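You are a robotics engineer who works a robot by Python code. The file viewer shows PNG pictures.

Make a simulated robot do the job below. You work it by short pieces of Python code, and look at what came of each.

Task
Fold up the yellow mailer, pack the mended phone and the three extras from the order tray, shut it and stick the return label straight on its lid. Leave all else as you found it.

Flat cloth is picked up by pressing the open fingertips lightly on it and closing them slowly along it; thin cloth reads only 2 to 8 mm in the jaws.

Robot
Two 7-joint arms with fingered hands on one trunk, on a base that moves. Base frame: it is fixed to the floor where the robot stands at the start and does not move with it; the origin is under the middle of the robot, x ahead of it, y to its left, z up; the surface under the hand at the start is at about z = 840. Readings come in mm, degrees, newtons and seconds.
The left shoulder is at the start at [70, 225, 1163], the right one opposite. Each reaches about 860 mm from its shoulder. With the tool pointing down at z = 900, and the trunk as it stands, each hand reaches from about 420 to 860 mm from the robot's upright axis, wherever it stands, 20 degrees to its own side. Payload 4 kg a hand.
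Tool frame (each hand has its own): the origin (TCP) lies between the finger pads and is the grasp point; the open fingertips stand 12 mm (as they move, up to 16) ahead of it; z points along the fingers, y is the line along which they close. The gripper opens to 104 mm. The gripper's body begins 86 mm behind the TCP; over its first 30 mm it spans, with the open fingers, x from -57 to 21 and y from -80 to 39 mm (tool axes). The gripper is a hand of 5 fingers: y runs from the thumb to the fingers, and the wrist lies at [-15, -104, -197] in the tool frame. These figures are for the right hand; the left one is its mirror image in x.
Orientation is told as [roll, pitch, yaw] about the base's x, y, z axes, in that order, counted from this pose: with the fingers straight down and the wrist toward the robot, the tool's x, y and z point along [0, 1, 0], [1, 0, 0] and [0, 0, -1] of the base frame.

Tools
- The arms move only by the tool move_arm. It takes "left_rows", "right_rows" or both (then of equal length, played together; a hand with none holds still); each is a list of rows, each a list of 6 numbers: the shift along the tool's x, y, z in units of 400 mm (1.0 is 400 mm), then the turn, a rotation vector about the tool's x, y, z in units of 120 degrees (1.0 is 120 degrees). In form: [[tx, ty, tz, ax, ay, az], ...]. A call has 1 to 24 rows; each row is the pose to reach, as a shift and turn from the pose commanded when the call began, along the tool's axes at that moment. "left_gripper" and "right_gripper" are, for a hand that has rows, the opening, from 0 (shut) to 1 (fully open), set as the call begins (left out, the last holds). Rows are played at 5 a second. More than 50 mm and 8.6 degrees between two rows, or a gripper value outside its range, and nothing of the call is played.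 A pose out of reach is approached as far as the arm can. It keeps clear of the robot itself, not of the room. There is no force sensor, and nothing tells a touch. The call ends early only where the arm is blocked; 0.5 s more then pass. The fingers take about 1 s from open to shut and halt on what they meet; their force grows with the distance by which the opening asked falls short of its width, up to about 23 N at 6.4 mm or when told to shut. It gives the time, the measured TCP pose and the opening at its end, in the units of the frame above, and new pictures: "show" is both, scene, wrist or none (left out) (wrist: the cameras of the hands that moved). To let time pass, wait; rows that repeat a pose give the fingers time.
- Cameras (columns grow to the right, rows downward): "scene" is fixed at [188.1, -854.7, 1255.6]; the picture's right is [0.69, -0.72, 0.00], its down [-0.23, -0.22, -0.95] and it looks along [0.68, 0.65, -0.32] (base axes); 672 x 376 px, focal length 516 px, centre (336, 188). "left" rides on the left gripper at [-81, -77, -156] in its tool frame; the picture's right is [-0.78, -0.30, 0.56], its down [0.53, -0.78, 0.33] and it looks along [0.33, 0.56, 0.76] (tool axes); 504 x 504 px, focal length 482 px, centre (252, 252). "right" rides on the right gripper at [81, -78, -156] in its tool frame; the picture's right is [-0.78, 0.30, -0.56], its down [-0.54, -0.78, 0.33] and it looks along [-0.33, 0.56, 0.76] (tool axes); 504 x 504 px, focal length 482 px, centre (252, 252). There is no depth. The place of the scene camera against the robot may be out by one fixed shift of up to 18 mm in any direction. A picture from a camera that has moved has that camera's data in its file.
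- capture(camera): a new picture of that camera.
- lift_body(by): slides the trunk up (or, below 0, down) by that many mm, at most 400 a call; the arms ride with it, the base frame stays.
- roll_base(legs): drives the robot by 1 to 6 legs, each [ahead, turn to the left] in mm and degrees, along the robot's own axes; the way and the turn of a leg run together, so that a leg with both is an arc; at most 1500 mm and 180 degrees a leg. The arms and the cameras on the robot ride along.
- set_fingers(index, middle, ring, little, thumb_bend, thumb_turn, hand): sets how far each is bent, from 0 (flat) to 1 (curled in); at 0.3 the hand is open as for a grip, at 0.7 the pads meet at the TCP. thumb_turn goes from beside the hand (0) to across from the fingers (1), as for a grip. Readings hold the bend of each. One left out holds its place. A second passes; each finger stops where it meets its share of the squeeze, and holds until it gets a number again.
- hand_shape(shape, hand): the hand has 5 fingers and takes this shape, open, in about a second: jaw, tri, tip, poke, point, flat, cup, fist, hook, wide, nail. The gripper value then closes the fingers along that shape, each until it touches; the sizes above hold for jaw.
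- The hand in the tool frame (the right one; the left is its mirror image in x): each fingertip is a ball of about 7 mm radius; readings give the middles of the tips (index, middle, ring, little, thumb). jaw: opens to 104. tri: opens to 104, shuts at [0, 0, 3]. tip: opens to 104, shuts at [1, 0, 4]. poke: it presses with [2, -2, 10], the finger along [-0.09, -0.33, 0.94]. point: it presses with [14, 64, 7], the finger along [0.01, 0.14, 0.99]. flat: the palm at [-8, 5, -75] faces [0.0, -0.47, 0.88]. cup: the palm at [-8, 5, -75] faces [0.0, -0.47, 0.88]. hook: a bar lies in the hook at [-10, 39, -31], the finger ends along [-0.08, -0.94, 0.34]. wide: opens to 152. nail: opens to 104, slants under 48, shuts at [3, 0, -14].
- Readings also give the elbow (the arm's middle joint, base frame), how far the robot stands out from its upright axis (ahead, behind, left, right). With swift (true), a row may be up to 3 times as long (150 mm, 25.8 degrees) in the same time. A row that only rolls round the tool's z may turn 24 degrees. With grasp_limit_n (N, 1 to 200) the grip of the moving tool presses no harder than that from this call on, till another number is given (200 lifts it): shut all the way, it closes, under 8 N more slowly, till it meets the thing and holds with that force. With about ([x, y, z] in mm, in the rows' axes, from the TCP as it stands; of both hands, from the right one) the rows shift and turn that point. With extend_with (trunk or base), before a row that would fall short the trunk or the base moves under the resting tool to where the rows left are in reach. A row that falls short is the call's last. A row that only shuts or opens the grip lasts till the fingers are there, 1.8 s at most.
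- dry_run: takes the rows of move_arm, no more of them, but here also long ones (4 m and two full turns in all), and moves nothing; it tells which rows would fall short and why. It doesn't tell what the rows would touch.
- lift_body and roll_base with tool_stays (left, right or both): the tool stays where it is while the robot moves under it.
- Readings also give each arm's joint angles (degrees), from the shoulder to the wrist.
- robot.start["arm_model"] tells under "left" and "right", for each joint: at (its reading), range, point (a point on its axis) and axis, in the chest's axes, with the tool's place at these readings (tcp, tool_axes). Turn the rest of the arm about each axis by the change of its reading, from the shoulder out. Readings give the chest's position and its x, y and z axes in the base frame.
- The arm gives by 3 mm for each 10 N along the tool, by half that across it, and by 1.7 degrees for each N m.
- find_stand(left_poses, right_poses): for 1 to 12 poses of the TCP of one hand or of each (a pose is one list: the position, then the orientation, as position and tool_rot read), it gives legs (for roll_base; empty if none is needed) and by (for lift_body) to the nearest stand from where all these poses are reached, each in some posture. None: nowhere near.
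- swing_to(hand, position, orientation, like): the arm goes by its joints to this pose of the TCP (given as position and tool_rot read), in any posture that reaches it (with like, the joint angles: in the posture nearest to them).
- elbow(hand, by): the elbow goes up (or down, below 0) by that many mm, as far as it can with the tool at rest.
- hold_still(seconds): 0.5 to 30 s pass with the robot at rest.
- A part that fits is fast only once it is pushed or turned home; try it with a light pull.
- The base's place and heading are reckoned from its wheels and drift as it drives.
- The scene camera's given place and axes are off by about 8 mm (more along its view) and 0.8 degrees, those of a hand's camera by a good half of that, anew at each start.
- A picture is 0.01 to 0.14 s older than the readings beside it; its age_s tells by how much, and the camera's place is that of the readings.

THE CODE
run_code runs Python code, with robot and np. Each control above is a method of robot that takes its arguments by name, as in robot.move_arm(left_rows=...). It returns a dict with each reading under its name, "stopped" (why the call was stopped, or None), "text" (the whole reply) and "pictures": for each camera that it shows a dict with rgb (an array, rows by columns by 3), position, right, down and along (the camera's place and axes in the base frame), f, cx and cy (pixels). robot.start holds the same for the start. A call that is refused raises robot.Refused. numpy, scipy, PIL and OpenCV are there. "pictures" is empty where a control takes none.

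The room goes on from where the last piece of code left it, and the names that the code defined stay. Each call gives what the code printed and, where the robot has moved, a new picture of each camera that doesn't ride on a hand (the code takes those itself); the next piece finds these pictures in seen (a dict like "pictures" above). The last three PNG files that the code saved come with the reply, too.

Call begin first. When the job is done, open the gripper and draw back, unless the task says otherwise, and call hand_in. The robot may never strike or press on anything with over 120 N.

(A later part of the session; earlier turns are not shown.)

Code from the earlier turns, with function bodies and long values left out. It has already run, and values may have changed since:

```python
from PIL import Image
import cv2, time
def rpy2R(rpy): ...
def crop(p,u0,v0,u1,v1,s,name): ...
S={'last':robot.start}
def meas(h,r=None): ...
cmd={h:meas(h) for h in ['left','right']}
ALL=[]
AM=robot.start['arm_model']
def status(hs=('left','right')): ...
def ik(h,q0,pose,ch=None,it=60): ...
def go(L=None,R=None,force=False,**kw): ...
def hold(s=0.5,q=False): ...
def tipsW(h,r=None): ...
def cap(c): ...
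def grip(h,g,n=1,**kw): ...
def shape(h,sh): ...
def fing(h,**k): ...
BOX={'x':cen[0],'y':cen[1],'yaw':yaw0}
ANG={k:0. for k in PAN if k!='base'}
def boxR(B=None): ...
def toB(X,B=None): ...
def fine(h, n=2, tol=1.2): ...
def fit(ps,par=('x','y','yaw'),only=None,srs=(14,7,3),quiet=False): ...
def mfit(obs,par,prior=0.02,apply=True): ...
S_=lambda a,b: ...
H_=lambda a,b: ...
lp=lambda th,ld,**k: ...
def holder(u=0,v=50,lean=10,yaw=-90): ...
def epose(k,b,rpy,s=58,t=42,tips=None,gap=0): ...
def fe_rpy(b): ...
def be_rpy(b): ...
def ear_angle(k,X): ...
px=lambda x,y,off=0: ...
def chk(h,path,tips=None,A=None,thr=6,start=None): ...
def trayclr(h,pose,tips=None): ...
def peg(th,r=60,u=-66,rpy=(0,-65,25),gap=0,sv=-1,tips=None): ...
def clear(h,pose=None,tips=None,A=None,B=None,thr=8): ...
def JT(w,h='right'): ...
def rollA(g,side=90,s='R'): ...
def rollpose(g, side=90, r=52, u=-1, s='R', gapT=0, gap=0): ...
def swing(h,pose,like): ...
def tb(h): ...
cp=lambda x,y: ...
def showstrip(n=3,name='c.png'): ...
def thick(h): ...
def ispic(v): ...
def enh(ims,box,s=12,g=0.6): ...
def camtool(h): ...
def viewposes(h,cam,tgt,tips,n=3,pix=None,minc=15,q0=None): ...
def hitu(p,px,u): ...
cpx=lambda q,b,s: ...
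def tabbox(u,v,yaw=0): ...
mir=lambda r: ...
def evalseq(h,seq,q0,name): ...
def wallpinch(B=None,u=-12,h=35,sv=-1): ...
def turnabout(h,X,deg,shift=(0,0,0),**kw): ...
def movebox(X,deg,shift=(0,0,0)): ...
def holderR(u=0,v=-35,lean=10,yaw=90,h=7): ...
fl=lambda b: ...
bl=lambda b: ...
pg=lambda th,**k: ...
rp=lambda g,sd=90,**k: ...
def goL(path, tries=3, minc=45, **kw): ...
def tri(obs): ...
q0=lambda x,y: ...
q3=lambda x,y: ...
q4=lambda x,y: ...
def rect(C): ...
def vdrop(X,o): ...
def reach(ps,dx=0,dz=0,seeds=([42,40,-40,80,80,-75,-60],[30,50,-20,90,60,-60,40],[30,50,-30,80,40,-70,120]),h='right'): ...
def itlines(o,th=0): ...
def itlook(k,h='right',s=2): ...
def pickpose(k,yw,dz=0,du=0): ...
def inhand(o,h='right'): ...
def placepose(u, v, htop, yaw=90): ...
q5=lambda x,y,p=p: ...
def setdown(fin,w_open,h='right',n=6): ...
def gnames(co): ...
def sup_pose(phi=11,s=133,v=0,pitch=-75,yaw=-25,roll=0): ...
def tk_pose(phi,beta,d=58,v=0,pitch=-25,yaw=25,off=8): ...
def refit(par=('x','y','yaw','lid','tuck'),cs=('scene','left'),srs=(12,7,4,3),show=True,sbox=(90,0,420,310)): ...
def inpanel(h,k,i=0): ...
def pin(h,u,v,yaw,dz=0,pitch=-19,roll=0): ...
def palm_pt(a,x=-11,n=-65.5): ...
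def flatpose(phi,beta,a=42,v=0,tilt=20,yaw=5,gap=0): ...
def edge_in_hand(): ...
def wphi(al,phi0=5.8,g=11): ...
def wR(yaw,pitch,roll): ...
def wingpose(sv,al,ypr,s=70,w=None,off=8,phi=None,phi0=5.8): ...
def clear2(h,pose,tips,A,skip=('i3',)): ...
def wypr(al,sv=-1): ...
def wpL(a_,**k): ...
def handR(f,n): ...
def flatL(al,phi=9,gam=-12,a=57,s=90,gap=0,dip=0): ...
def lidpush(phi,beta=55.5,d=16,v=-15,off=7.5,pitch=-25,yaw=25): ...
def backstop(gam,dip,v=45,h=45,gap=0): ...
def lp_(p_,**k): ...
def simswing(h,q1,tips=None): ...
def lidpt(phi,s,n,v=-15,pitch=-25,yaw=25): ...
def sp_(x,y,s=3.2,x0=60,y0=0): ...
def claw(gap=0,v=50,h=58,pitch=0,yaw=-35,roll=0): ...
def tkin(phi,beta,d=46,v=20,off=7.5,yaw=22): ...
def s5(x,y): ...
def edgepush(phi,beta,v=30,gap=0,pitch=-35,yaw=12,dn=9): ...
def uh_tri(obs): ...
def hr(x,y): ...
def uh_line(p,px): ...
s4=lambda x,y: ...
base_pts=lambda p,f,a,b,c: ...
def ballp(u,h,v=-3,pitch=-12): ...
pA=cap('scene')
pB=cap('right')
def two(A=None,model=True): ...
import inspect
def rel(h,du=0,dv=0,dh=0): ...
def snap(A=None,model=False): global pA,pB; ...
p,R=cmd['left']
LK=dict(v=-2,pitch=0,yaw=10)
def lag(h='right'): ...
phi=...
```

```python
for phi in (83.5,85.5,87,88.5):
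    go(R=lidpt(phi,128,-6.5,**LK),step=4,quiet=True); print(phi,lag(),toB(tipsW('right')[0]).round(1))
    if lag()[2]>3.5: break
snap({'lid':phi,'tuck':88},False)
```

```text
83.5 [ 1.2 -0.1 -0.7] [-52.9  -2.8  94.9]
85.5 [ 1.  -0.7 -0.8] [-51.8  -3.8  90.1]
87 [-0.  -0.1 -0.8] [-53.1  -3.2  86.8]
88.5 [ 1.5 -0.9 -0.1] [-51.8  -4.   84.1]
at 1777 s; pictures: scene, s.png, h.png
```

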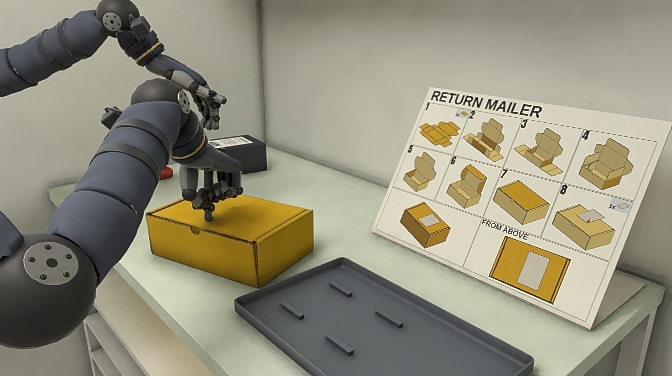

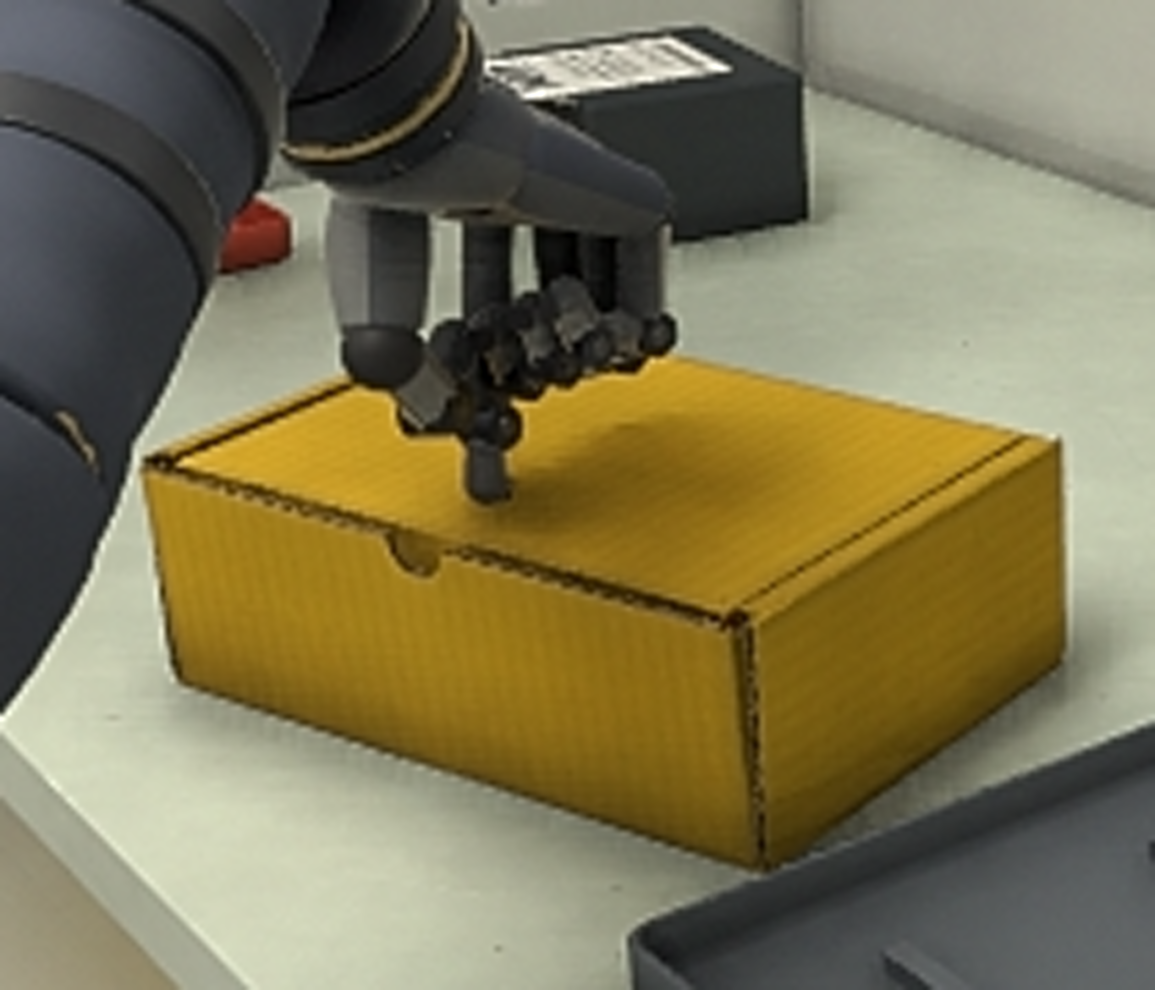

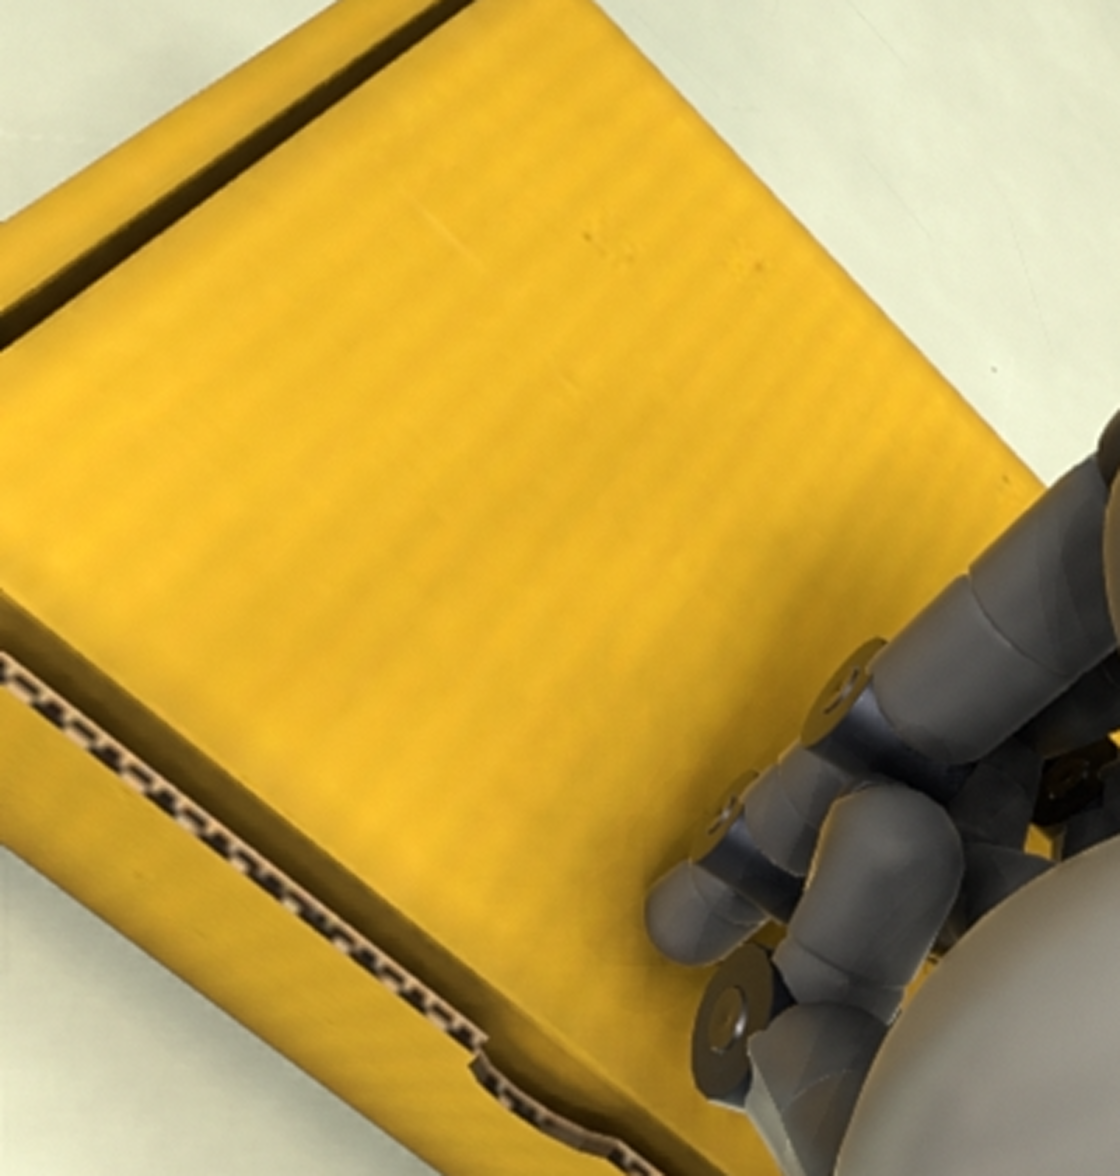

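```python
go(R=lidpt(89.6,128,-6.5,**LK),step=3,quiet=True); print(lag(),toB(tipsW('right')[0]).round(1))
hold(30,True); hold(30,True); print(lag(),toB(tipsW('right')[0]).round(1))
pHeld=cap('scene')
go(R=rel('right',0,0,10),step=2.5,quiet=True)
go(R=rel('right',0,0,60),quiet=True)
hold(3,True)
snap({'lid':88.5,'tuck':88},False)
```

```text
[ 0.6 -0.5 -1.1] [-54.2  -3.8  80.8]
[ 1.6 -0.9  0.4] [-52.2  -3.9  82.4]
at 1842 s; pictures: scene, s.png, h.png
```

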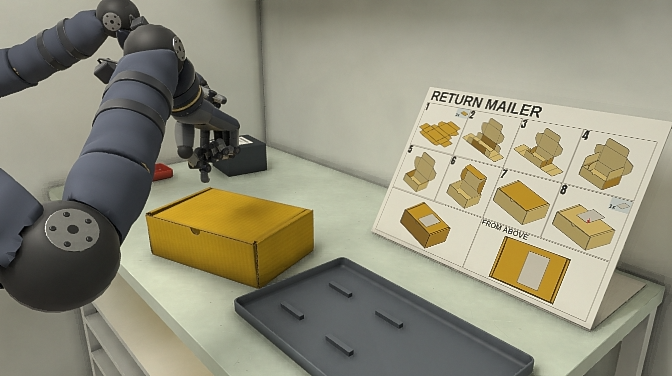

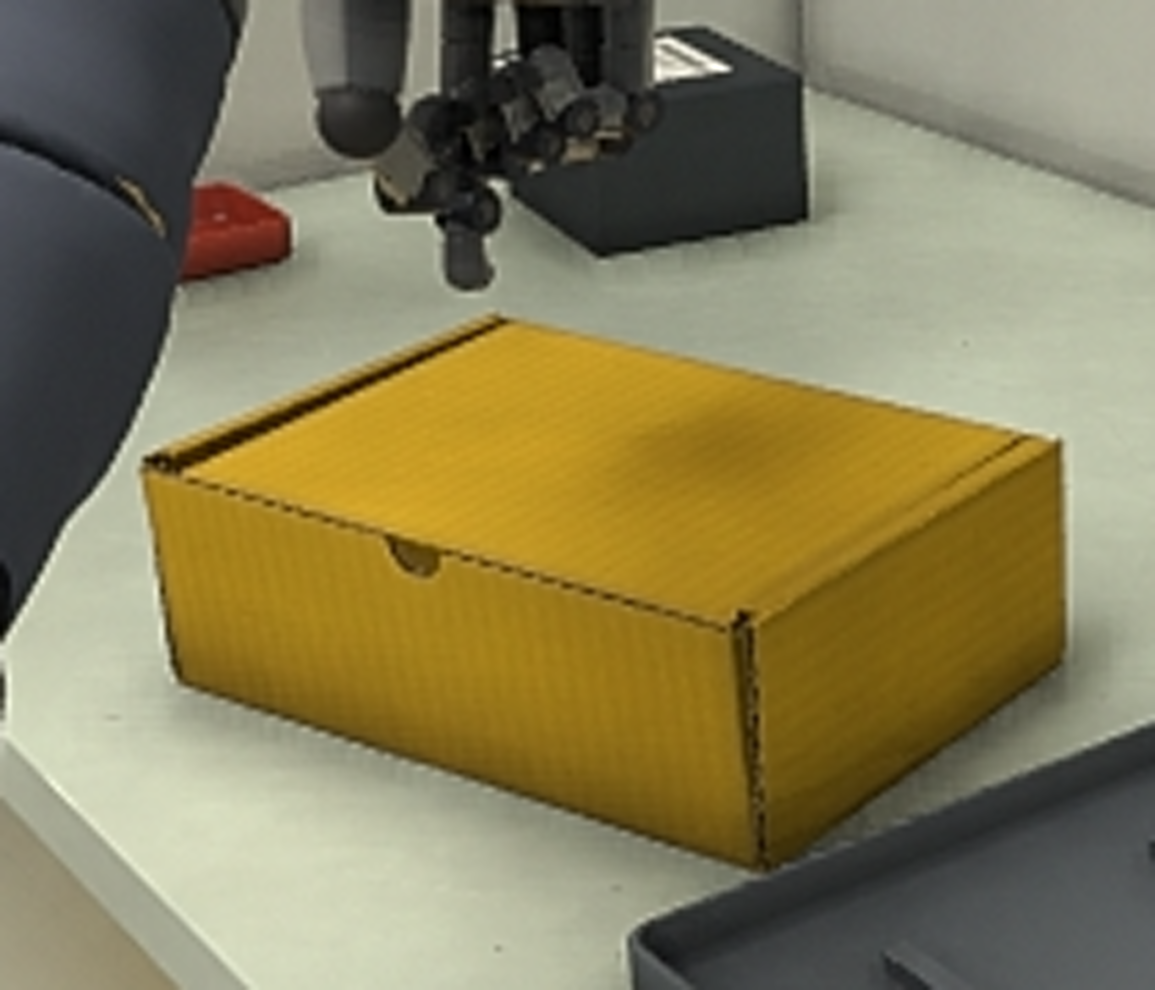

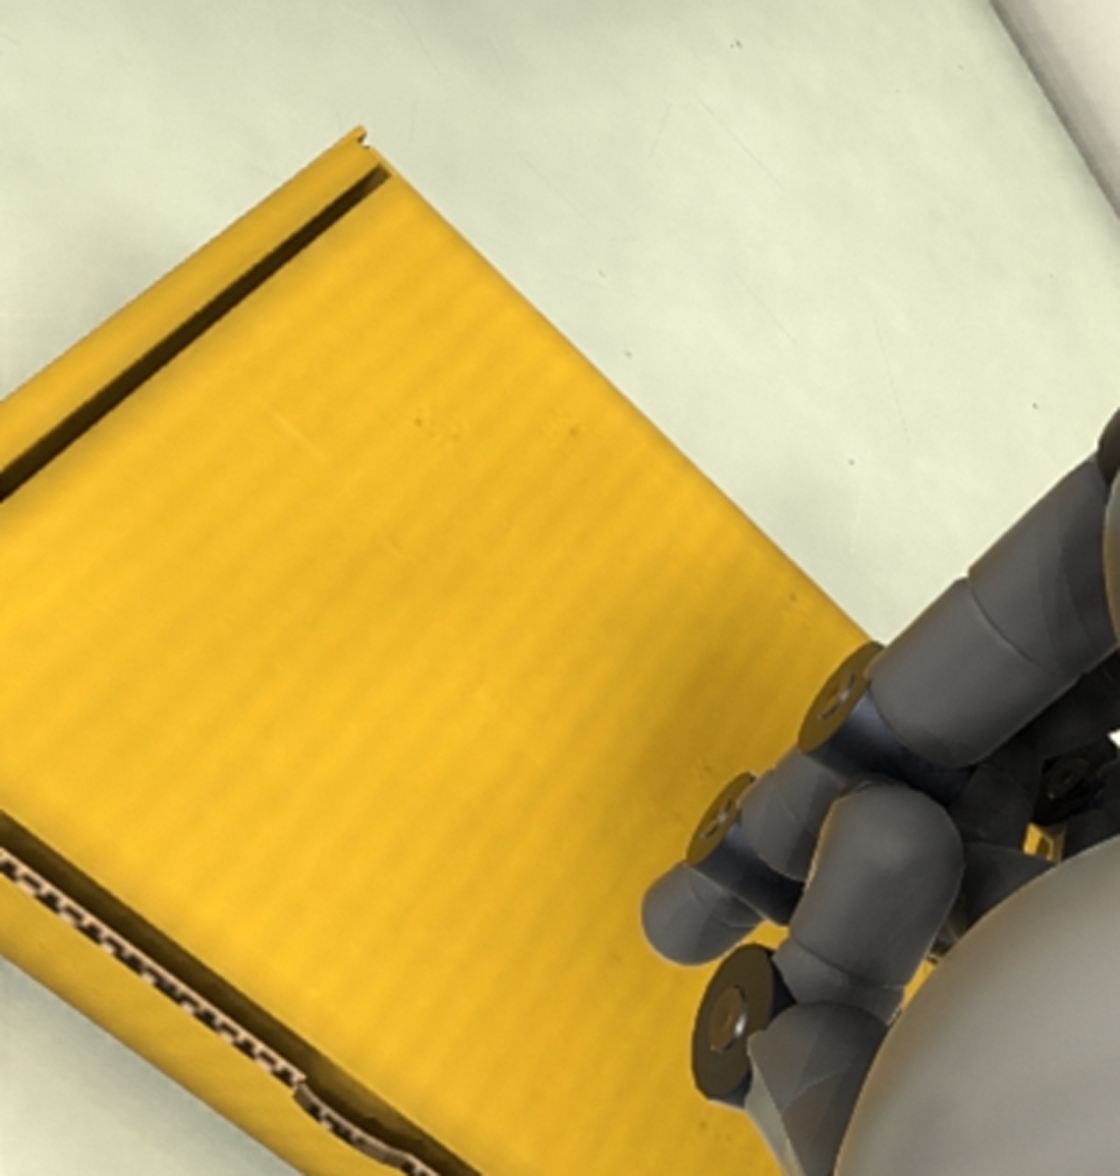

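```python
ANG.update(lid=89.7,tuck=86)
go(R=(np.array([520,-330,1060.]),rpy2R([0,0,10])))
shape('left','jaw')
ps=cap('scene'); pl=cap('left'); pr=cap('right')
crop(ps,180,115,290,190,10,'s.png')
Image.fromarray(np.hstack([cv2.resize(pl['rgb'],None,fx=1.8,fy=1.8,interpolation=cv2.INTER_CUBIC),cv2.resize(pr['rgb'],None,fx=1.8,fy=1.8,interpolation=cv2.INTER_CUBIC)])).save('h.png')
status()
```

```text
right pos [ 519.4 -329.6 1058.1] rpy [-0.6  0.   9.8] w 0.1 err [-0.6  0.4 -1.9] 0.6° J [ 24  65  -9 125  62 -84  27]
  elbows [ 415.  296. 1116.] [ 190. -523. 1122.] wallclr 120 chest [  48.   -2. 1240.] t 1844.1
left pos [ 698.8   26.6 1036.7] rpy [ -7.9   2.6 -16.6] w 99.9 err [ 2.5  3.3 -0.2] 0.4° J [ 65  16 -50  80  46 -81  34]
right pos [ 519.6 -329.5 1058.1] rpy [-0.6  0.2  9.8] w 0.1 err [-0.4  0.5 -1.9] 0.7° J [ 25  65  -9 125  62 -84  27]
  elbows [ 417.  299. 1118.] [ 192. -521. 1122.] wallclr 117 chest [ 4.90e+01 -1.00e+00  1.24e+03] t 1845.0
at 1845 s; pictures: scene, s.png, h.png
```

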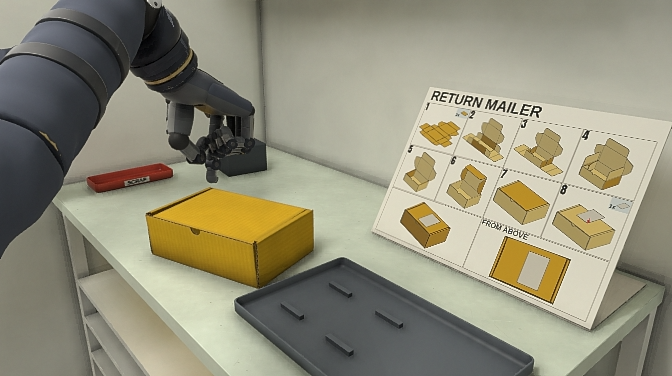

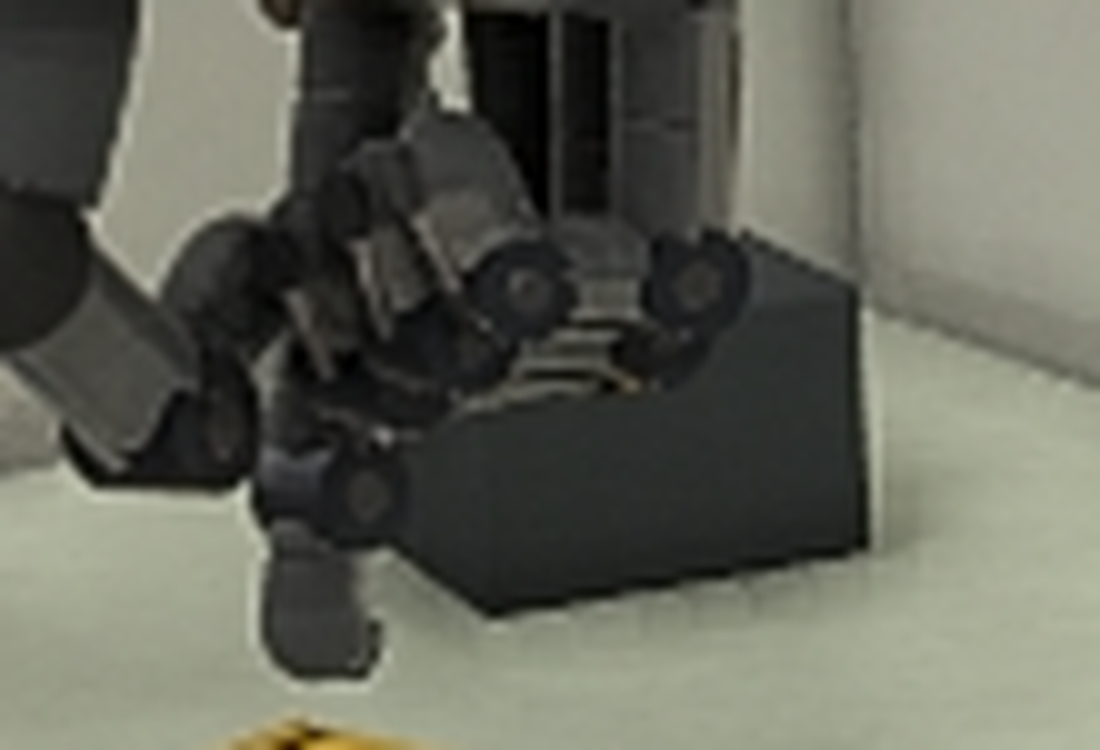

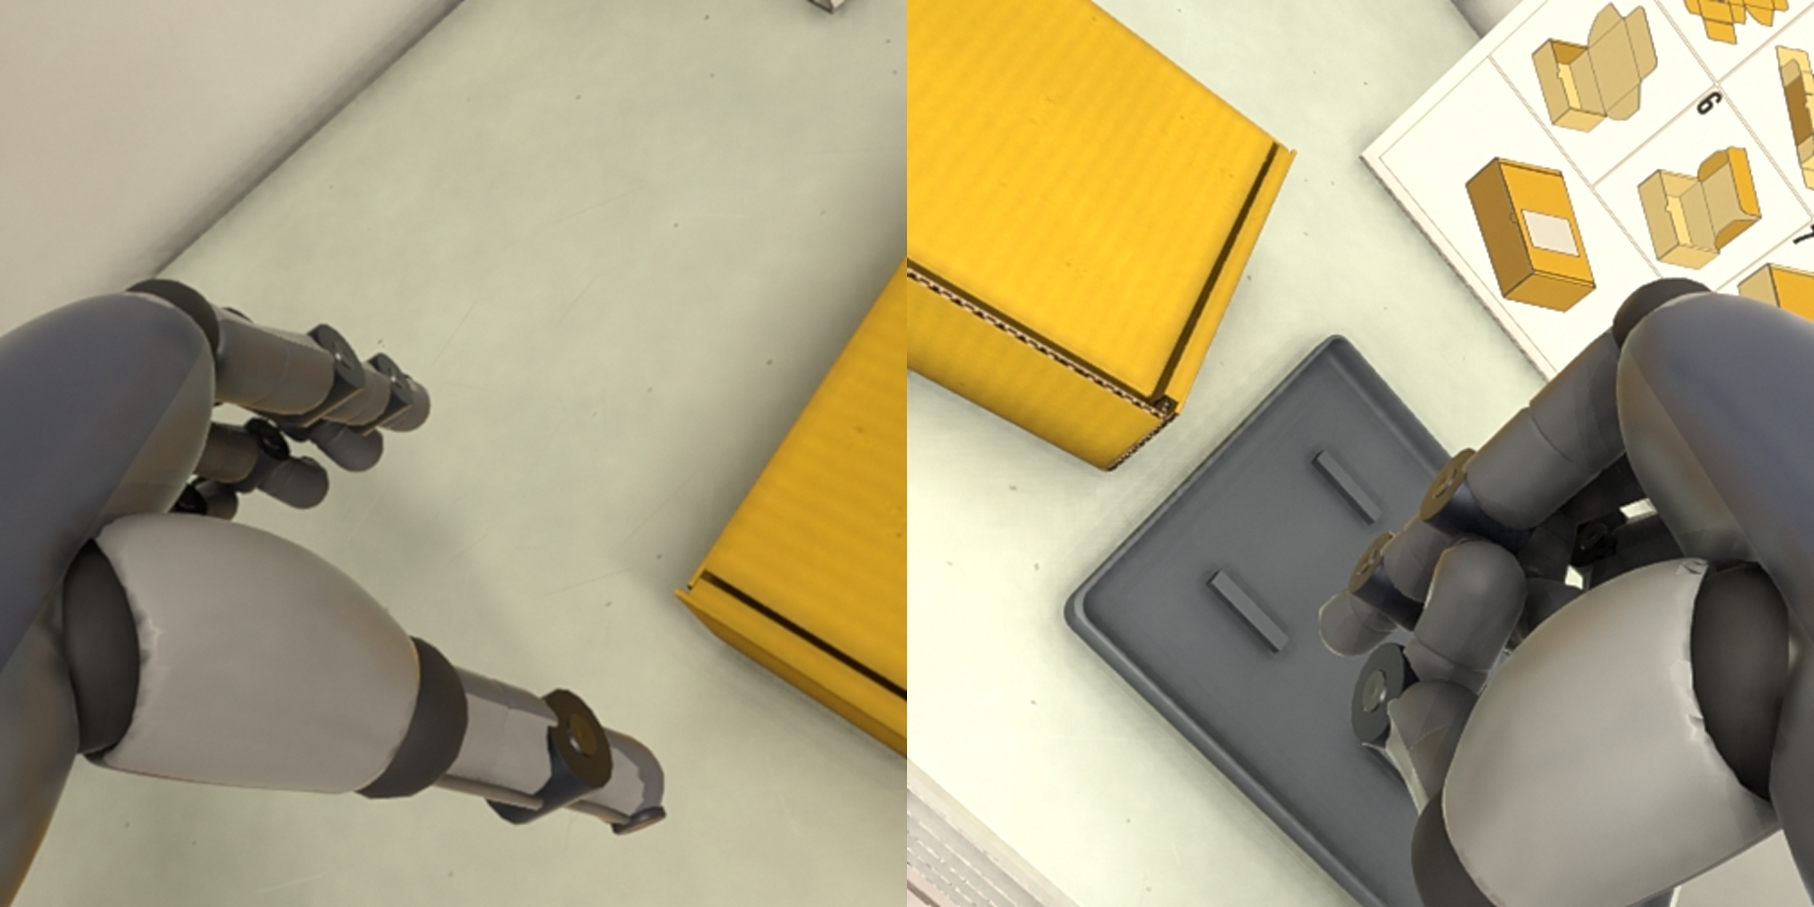

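```python
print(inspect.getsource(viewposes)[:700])
print(len(ALL))
# card location from old pictures
ps=ALL[-3] if ALL[-3]['rgb'].shape[0]==376 else ps
crop(ps,375,80,672,335,5,'c.png')
for P in [(np.array([640,-480,1080.]),rpy2R([0,-25,-20])),(np.array([680,-520,1060.]),rpy2R([10,-30,-25]))]:
    q,e,el,wr=ik('right',S['last']['right_joint angles'],P); print(q.round(),e)
    Rc=np.array([[-0.78,0.30,-0.56],[-0.54,-0.78,0.33],[-0.33,0.56,0.76]]).T
    c=P[0]+P[1]@np.array([81,-78,-156]); Rw=P[1]@Rc
    for X in [(900,-560,900),(950,-640,980),(890,-400,900)]:
        d=Rw.T@(np.array(X)-c); print((252+482*d[:2]/d[2]).round(),d[2].round())
```

```text
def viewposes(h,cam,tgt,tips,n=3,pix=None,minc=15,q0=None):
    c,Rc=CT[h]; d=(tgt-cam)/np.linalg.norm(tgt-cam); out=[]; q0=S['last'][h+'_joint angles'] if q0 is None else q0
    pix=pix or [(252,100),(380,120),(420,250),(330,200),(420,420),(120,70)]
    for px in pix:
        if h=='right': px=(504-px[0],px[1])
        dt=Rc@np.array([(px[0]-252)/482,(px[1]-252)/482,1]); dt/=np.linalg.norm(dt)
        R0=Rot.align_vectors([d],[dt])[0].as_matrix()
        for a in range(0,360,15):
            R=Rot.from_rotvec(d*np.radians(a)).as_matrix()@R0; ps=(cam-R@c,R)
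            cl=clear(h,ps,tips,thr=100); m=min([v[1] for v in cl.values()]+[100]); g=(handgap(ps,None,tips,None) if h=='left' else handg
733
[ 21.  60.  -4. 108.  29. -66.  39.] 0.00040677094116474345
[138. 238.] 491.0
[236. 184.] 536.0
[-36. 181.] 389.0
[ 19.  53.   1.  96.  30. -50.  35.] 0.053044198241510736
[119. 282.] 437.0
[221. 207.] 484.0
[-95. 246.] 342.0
at 1845 s; pictures: c.png
```

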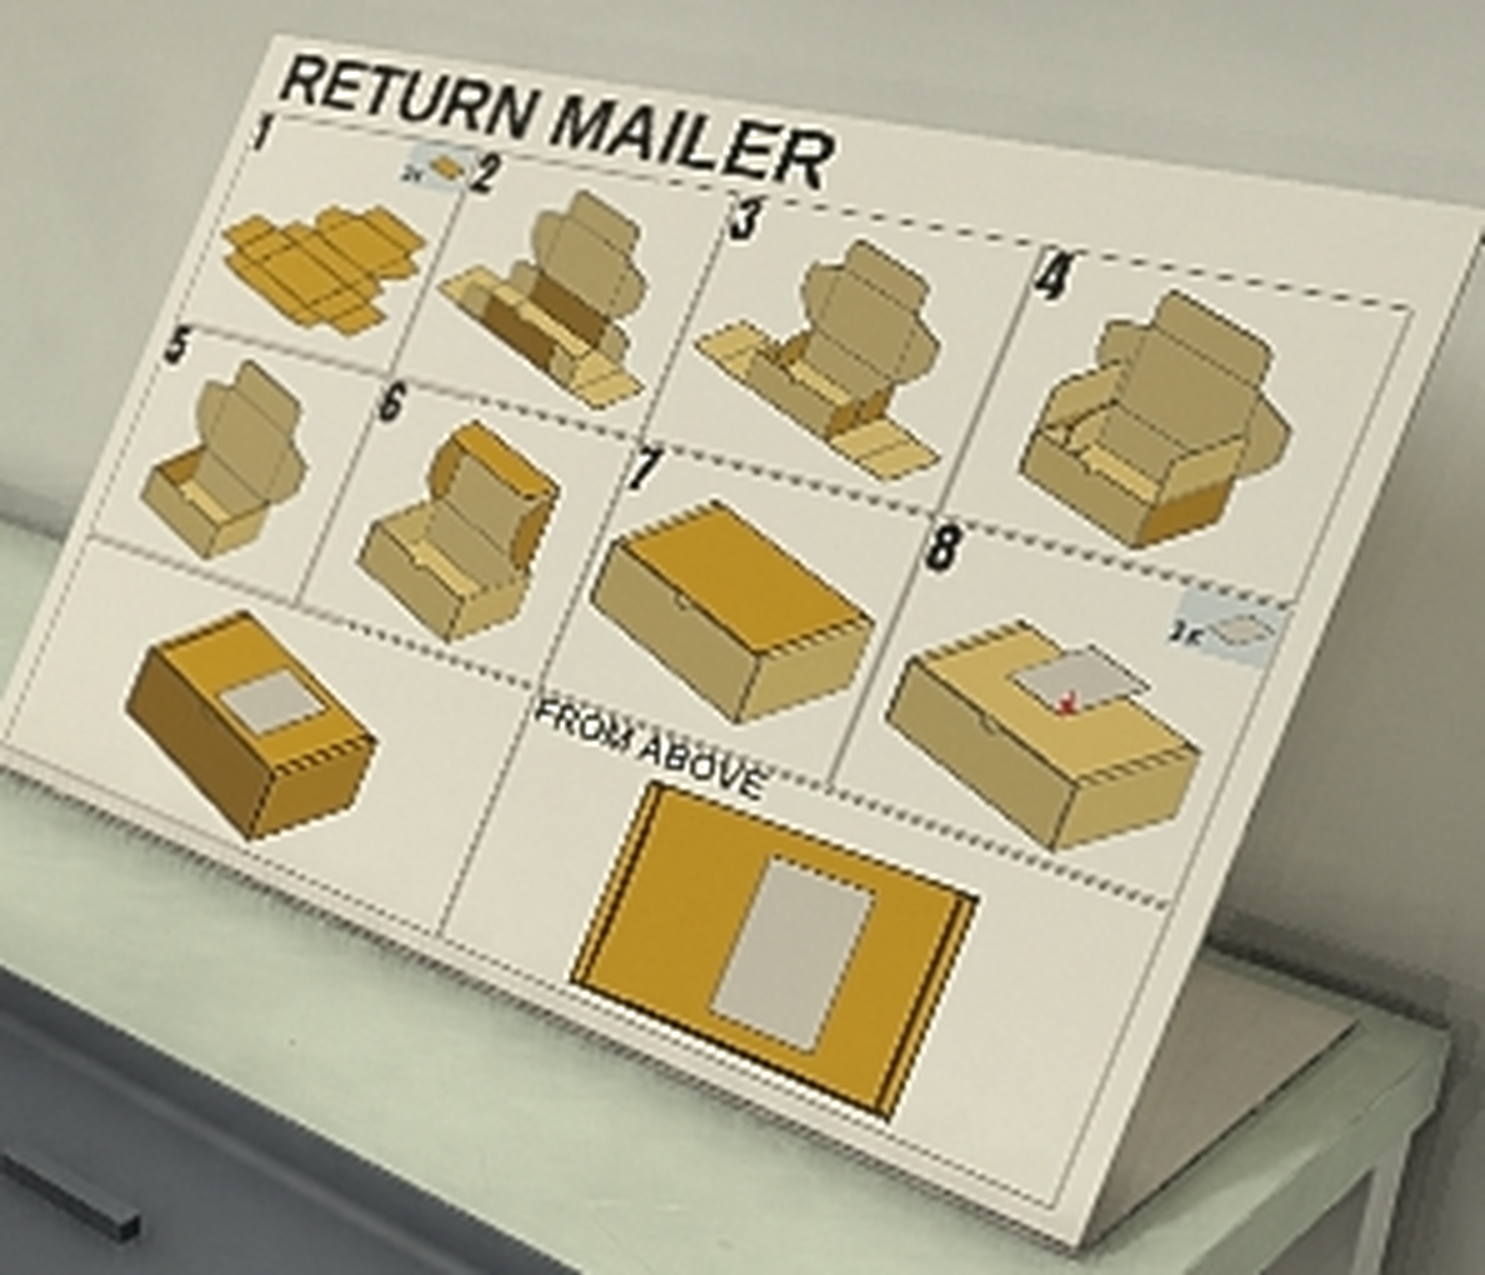

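```python
Hh=cv2.getPerspectiveTransform(np.float32([[654,782],[979,900],[889,1121],[571,981]]),np.float32([[78,120],[78,-120],[-78,-120],[-78,120]]))
print(cv2.perspectiveTransform(np.float32([[[772,855],[876,891],[811,1053],[711,1013]]]),Hh).round(1))
go(R=(np.array([690,-520,1040.]),rpy2R([0,-25,-20])))
pcard=cap('right')
Image.fromarray(cv2.resize(pcard['rgb'],None,fx=2.5,fy=2.5,interpolation=cv2.INTER_CUBIC)).save('c.png')
LB=np.array([950,290,925.])
o=viewposes('left',np.array([700,130,1180.]),LB,JT(100,'left'),n=4)
```

```text
[[[ 58.2  19. ]
  [ 60.  -56.3]
  [-57.4 -57.1]
  [-59.3  16.2]]]
right pos [ 688.5 -520.9 1040.7] rpy [ -0.2 -25.1 -20.1] w 0.1 err [-1.5 -0.9  0.7] 0.3° J [ 26  54  -8  92  27 -56  31]
  elbows [ 417.  299. 1118.] [ 222. -492. 1073.] wallclr 117 chest [  49.    0. 1240.] t 1847.1
28 (120, 70) [ 718.  219. 1014.] [ 1. 16.  8.] 100 496 [ 69.  26. -49.  68.  46. -93.  34.]
30 (120, 70) [ 718.  242. 1029.] [12. 22.  1.] 100 495 [ 75.  24. -55.  60.  47. -97.  20.]
33 (120, 70) [ 724.  194. 1003.] [-9. 12. 15.] 100 496 [ 62.  27. -45.  75.  43. -88.  48.]
33 (252, 100) [ 739.  248. 1037.] [10.  5. 13.] 100 494 [ 70.  28. -53.  73.  35. -91.  39.]
at 1847 s; pictures: scene, c.png
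```

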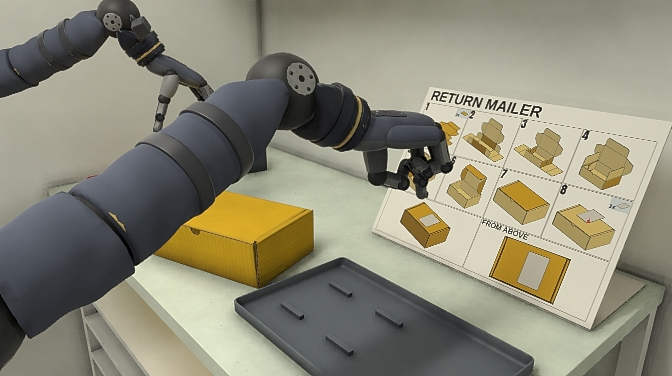

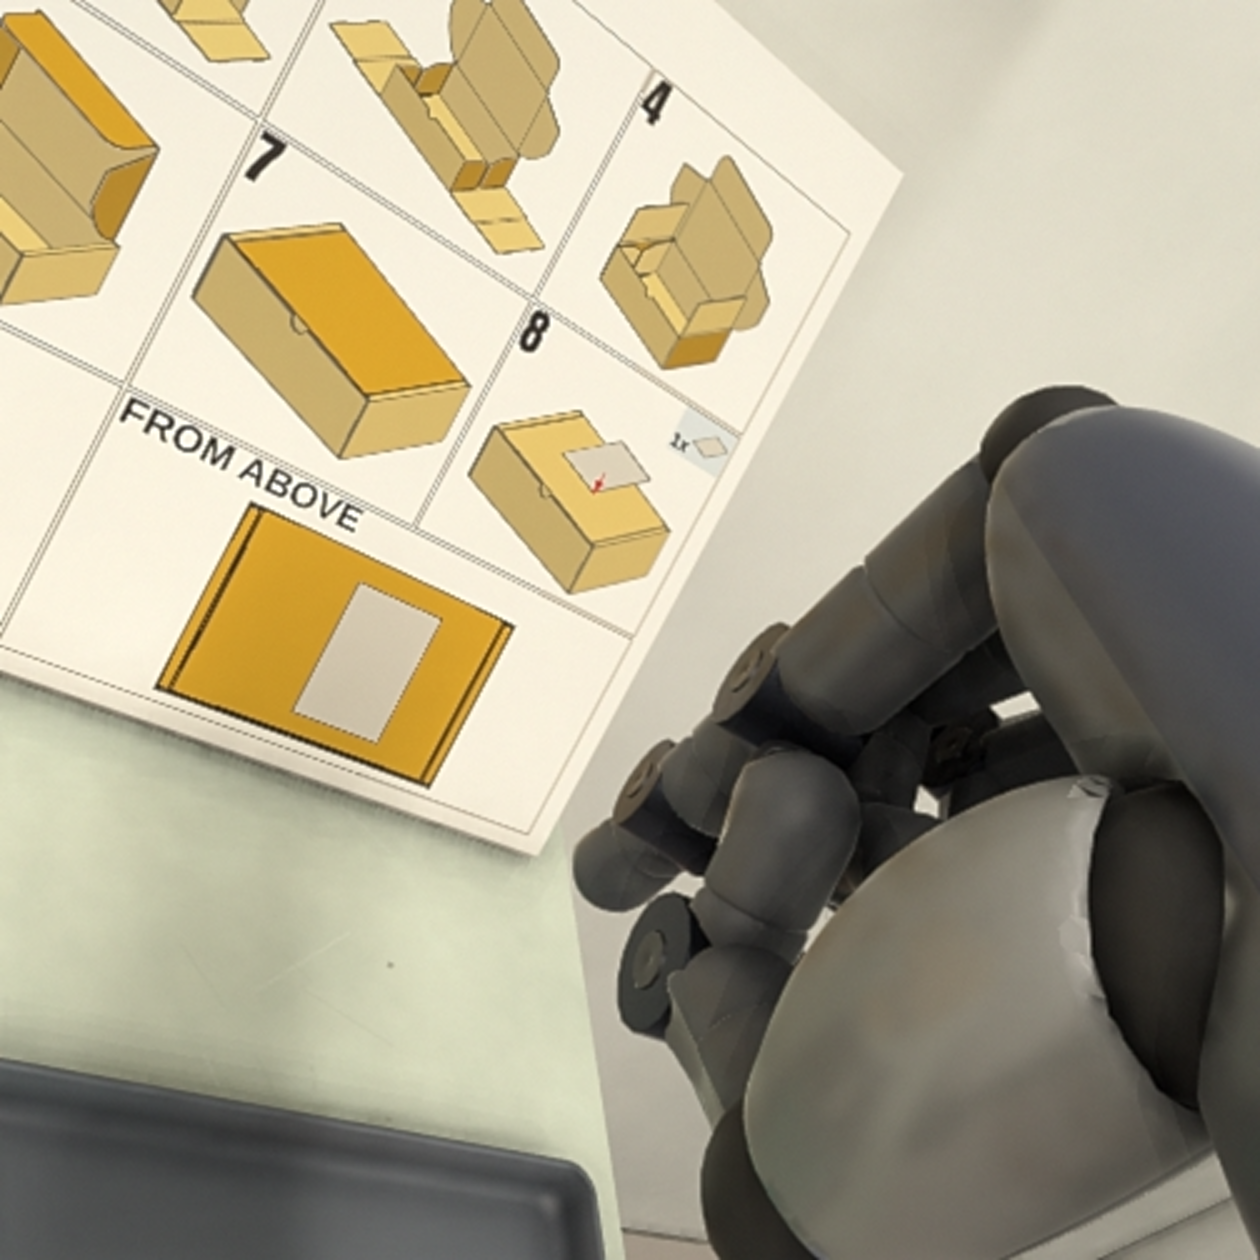

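```python
Hh=cv2.getPerspectiveTransform(np.float32([[251,503],[514,626],[429,788],[156,687]]),np.float32([[78,120],[78,-120],[-78,-120],[-78,120]]))
print(cv2.perspectiveTransform(np.float32([[[360,583],[442,619],[378,742],[294,712]]]),Hh).round(1))
go(R=[(np.array([560,-380,1040.]),rpy2R([0,-10,0])),(np.array([450,-250,980.]),rpy2R([0,0,15]))])
goL([o[3][2]])
pL1=cap('left'); pS1=cap('scene')
Image.fromarray(cv2.resize(pL1['rgb'],None,fx=2.5,fy=2.5,interpolation=cv2.INTER_CUBIC)).save('h.png')
crop(pS1,180,115,290,190,10,'s.png')
```

```text
[[[ 57.1  16.8]
  [ 58.1 -59. ]
  [-56.7 -59.3]
  [-58.3  16. ]]]
right pos [ 453.5 -251.   980.5] rpy [-0.6  0.1 14.7] w 0.1 err [ 3.5 -1.   0.5] 0.7° J [  9  61 -14 141  46 -80  36]
  elbows [ 418.  298. 1116.] [ 162. -513. 1084.] wallclr 118 chest [4.90e+01 1.00e+00 1.24e+03] t 1850.0
left pos [ 740.4  248.9 1036.3] rpy [ 9.7  4.7 12.9] w 98.5 err [ 1.   0.7 -0.8] 0.4° J [ 70  28 -53  73  34 -92  38]
  elbows [ 406.  365. 1148.] [ 162. -513. 1084.] wallclr 52 chest [4.90e+01 1.00e+00 1.24e+03] t 1852.4
at 1852 s; pictures: scene, h.png, s.png
```

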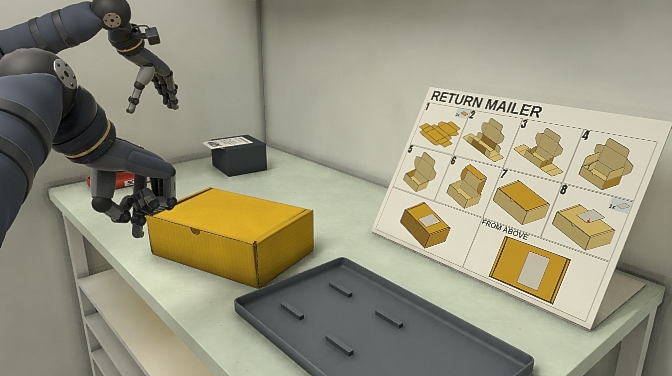

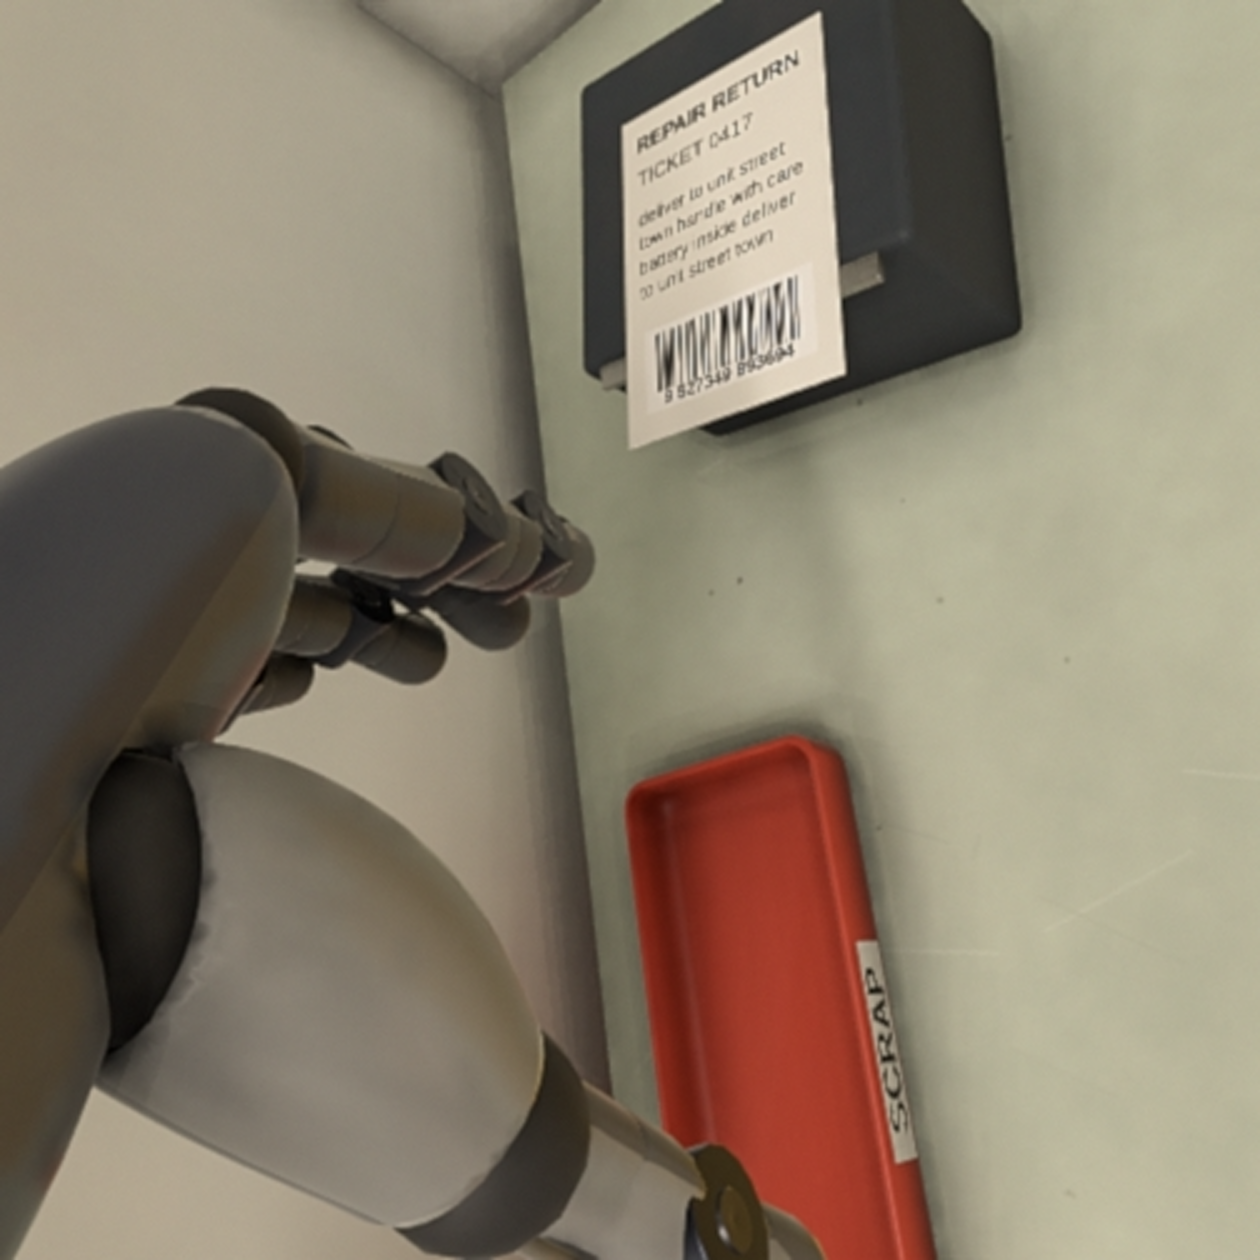

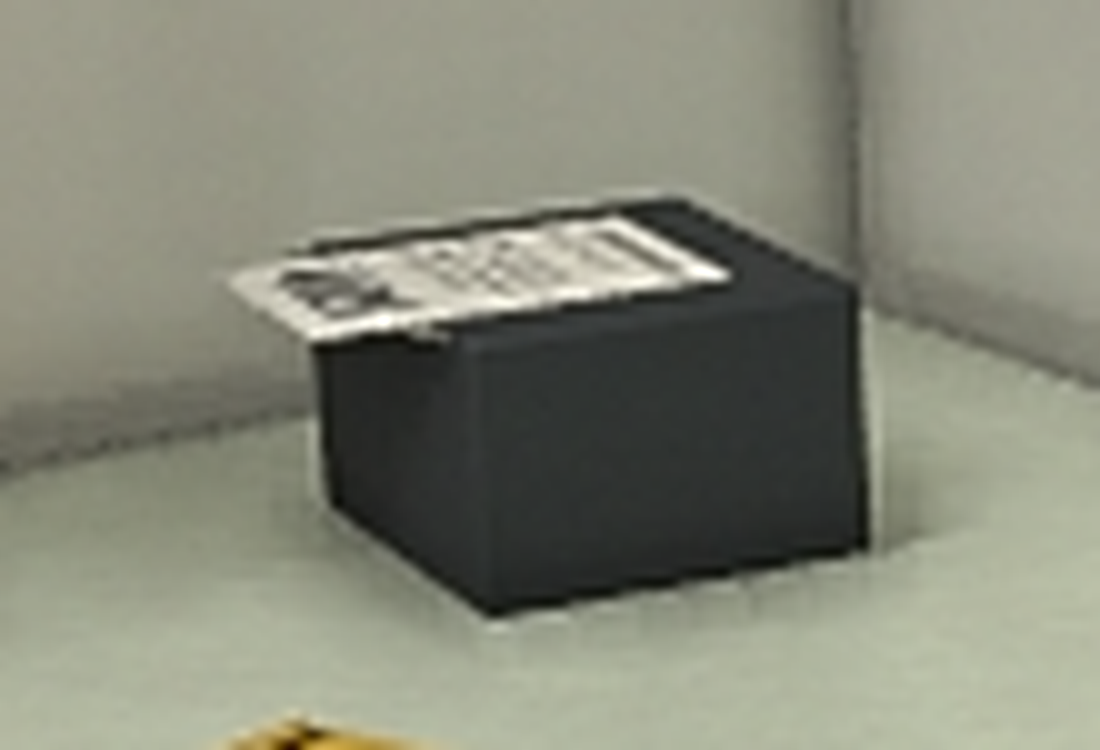

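```python
def px(x,y,s,o=(0,0)): return np.array([o[0]+(x+0.5)/s-0.5,o[1]+(y+0.5)/s-0.5])
L1={'FL':(621,127),'FR':(821,12),'NR':(846,374),'NL':(630,449),'bNRt':(910,238),'bNRb':(1021,330),'bNLb':(712,436),'bFLt':(582,90)}
S1={'FL':(620,215),'FR':(733,274),'NR':(310,340),'NL':(222,280),'bNRt':(480,348),'bNRb':(490,617),'bNLb':(325,505),'bFLt':(680,197)}
for k in L1:
    X,e=tri([(pL1,px(*L1[k],2.5)),(pS1,px(*S1[k],10,(180,115)))]); print(k,X.round(1),round(e,1))
o=viewposes('left',np.array([730,-10,1060.]),np.array([920,280,915.]),JT(100,'left'),n=4)
```

```text
FL [1001.3  287.3  919.3] 0.2
FR [982.9 213.  919.4] 0.2
NR [873.  239.8 918.4] 0.3
NL [893.5 314.8 916. ] 0.4
bNRt [902.3 212.6 914.6] 1.0
bNRb [901.5 212.2 845.4] 0.3
bNLb [929.1 327.4 845.2] 0.6
bFLt [1030.8  300.1  917. ] 0.3
18 (120, 70) [731. 126. 928.] [14.  2. 31.] 73 286 [ 65.   6. -62.  56.  19. -95.  64.]
20 (120, 70) [721. 143. 948.] [26.  9. 26.] 86 297 [ 71.   3. -65.  47.  23. -99.  50.]
26 (120, 70) [746. 109. 913.] [ 2. -3. 36.] 59 273 [ 61.   7. -60.  60.  12. -89.  78.]
28 (252, 100) [736. 162. 981.] [33. -4. 26.] 100 276 [  72.    4.  -70.   51.   13. -102.   53.]
at 1852 s; pictures: none, as the robot has not moved
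```

```python
print(np.array(AM['left']['range']).tolist())
goL([(np.array([700,170,1040.]),rpy2R([0,-10,0]))])
shape('left','tri'); print('tri',S['last']['left_bend'],S['last']['left_fingertips'])
grip('left',0.1,2); print('tri .1',S['last']['left_bend'],S['last']['left_fingertips'])
grip('left',1,2)
FK_F={};FK_T={}
for b in (0.5,0.6,0.7,0.75,0.8,0.85,0.9):
    fing('left',index=b,middle=b); FK_F[b]=np.array(S['last']['left_fingertips'])[:2]; print(b,S['last']['left_bend'],FK_F[b].tolist())
fing('left',index=0.3,middle=0.3)
for b in (0.4,0.5,0.55,0.6,0.65,0.7):
    fing('left',thumb_bend=b); FK_T[b]=np.array(S['last']['left_fingertips'])[4]; print(b,S['last']['left_bend'],FK_T[b].tolist())
for t in (1.0,0.9):
    fing('left',thumb_bend=0.6,thumb_turn=t); print('turn',t,S['last']['left_bend'],S['last']['left_fingertips'][4])
```

```text
[[-66.0, 170.0], [-23.0, 147.0], [-147.0, 147.0], [2.0, 144.0], [-164.0, 164.0], [-115.0, 115.0], [-172.0, 172.0]]
left pos [ 701.1  170.2 1040.5] rpy [  0.4 -10.4   0.2] w 98.5 err [1.1 0.2 0.5] 0.6° J [ 51  28 -38  99  24 -85  38]
  elbows [ 360.  367. 1065.] [ 164. -512. 1083.] wallclr 54 chest [  49.   -0. 1240.] t 1854.7
tri [0.31, 0.3, 0.93, 0.92, 0.34, 0.97] [[-7.9, 59.3, 3.2], [8.3, 59.3, 3.8], [26.1, -6.4, -52.5], [36.3, -7.9, -56.4], [0.1, -59.9, 1.9]]
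tri .1 [0.66, 0.66, 0.95, 0.96, 0.66, 1.0] [[-8.3, 11.8, 3.7], [8.9, 11.5, 3.7], [25.5, -6.9, -55.7], [37.6, -7.5, -63.0], [0.3, -11.6, 3.4]]
0.5 [0.44, 0.5, 0.95, 0.96, 0.33, 0.97] [[-6.4, 40.2, 6.1], [10.9, 33.2, 3.6]]
0.6 [0.6, 0.6, 0.95, 0.96, 0.33, 0.97] [[-6.1, 20.8, 4.1], [10.8, 19.6, 3.4]]
0.7 [0.69, 0.7, 0.95, 0.96, 0.33, 0.97] [[-6.5, 8.2, 3.5], [11.0, 6.4, 4.1]]
0.75 [0.75, 0.75, 0.95, 0.96, 0.34, 0.98] [[-5.8, -3.2, -3.3], [9.7, -3.5, -5.5]]
0.8 [0.8, 0.8, 0.95, 0.96, 0.33, 0.98] [[-5.0, -11.8, -14.4], [9.8, -10.4, -15.2]]
0.85 [0.85, 0.85, 0.95, 0.96, 0.33, 0.99] [[-4.2, -17.0, -26.2], [9.9, -14.1, -28.1]]
0.9 [0.89, 0.9, 0.95, 0.96, 0.33, 0.99] [[-3.8, -16.4, -37.1], [9.1, -14.2, -38.7]]
0.4 [0.55, 0.34, 0.95, 0.96, 0.41, 0.98] [-1.7, -47.4, 3.3]
0.5 [0.4, 0.3, 0.95, 0.96, 0.48, 0.97] [-4.8, -34.0, 2.8]
0.55 [0.31, 0.3, 0.95, 0.96, 0.5, 0.98] [-3.8, -28.5, 2.4]
0.6 [0.3, 0.3, 0.95, 0.96, 0.5, 0.98] [-5.0, -21.7, 3.2]
0.65 [0.3, 0.3, 0.95, 0.96, 0.48, 0.98] [-6.3, -15.8, 2.7]
0.7 [0.3, 0.3, 0.95, 0.96, 0.73, 0.98] [-6.1, -7.6, 3.3]
turn 1.0 [0.3, 0.3, 0.95, 0.96, 0.47, 1.0] [-0.4, -21.3, 2.9]
turn 0.9 [0.3, 0.3, 0.95, 0.96, 0.47, 0.94] [-12.0, -21.6, 3.0]
at 1880 s; pictures: scene
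```

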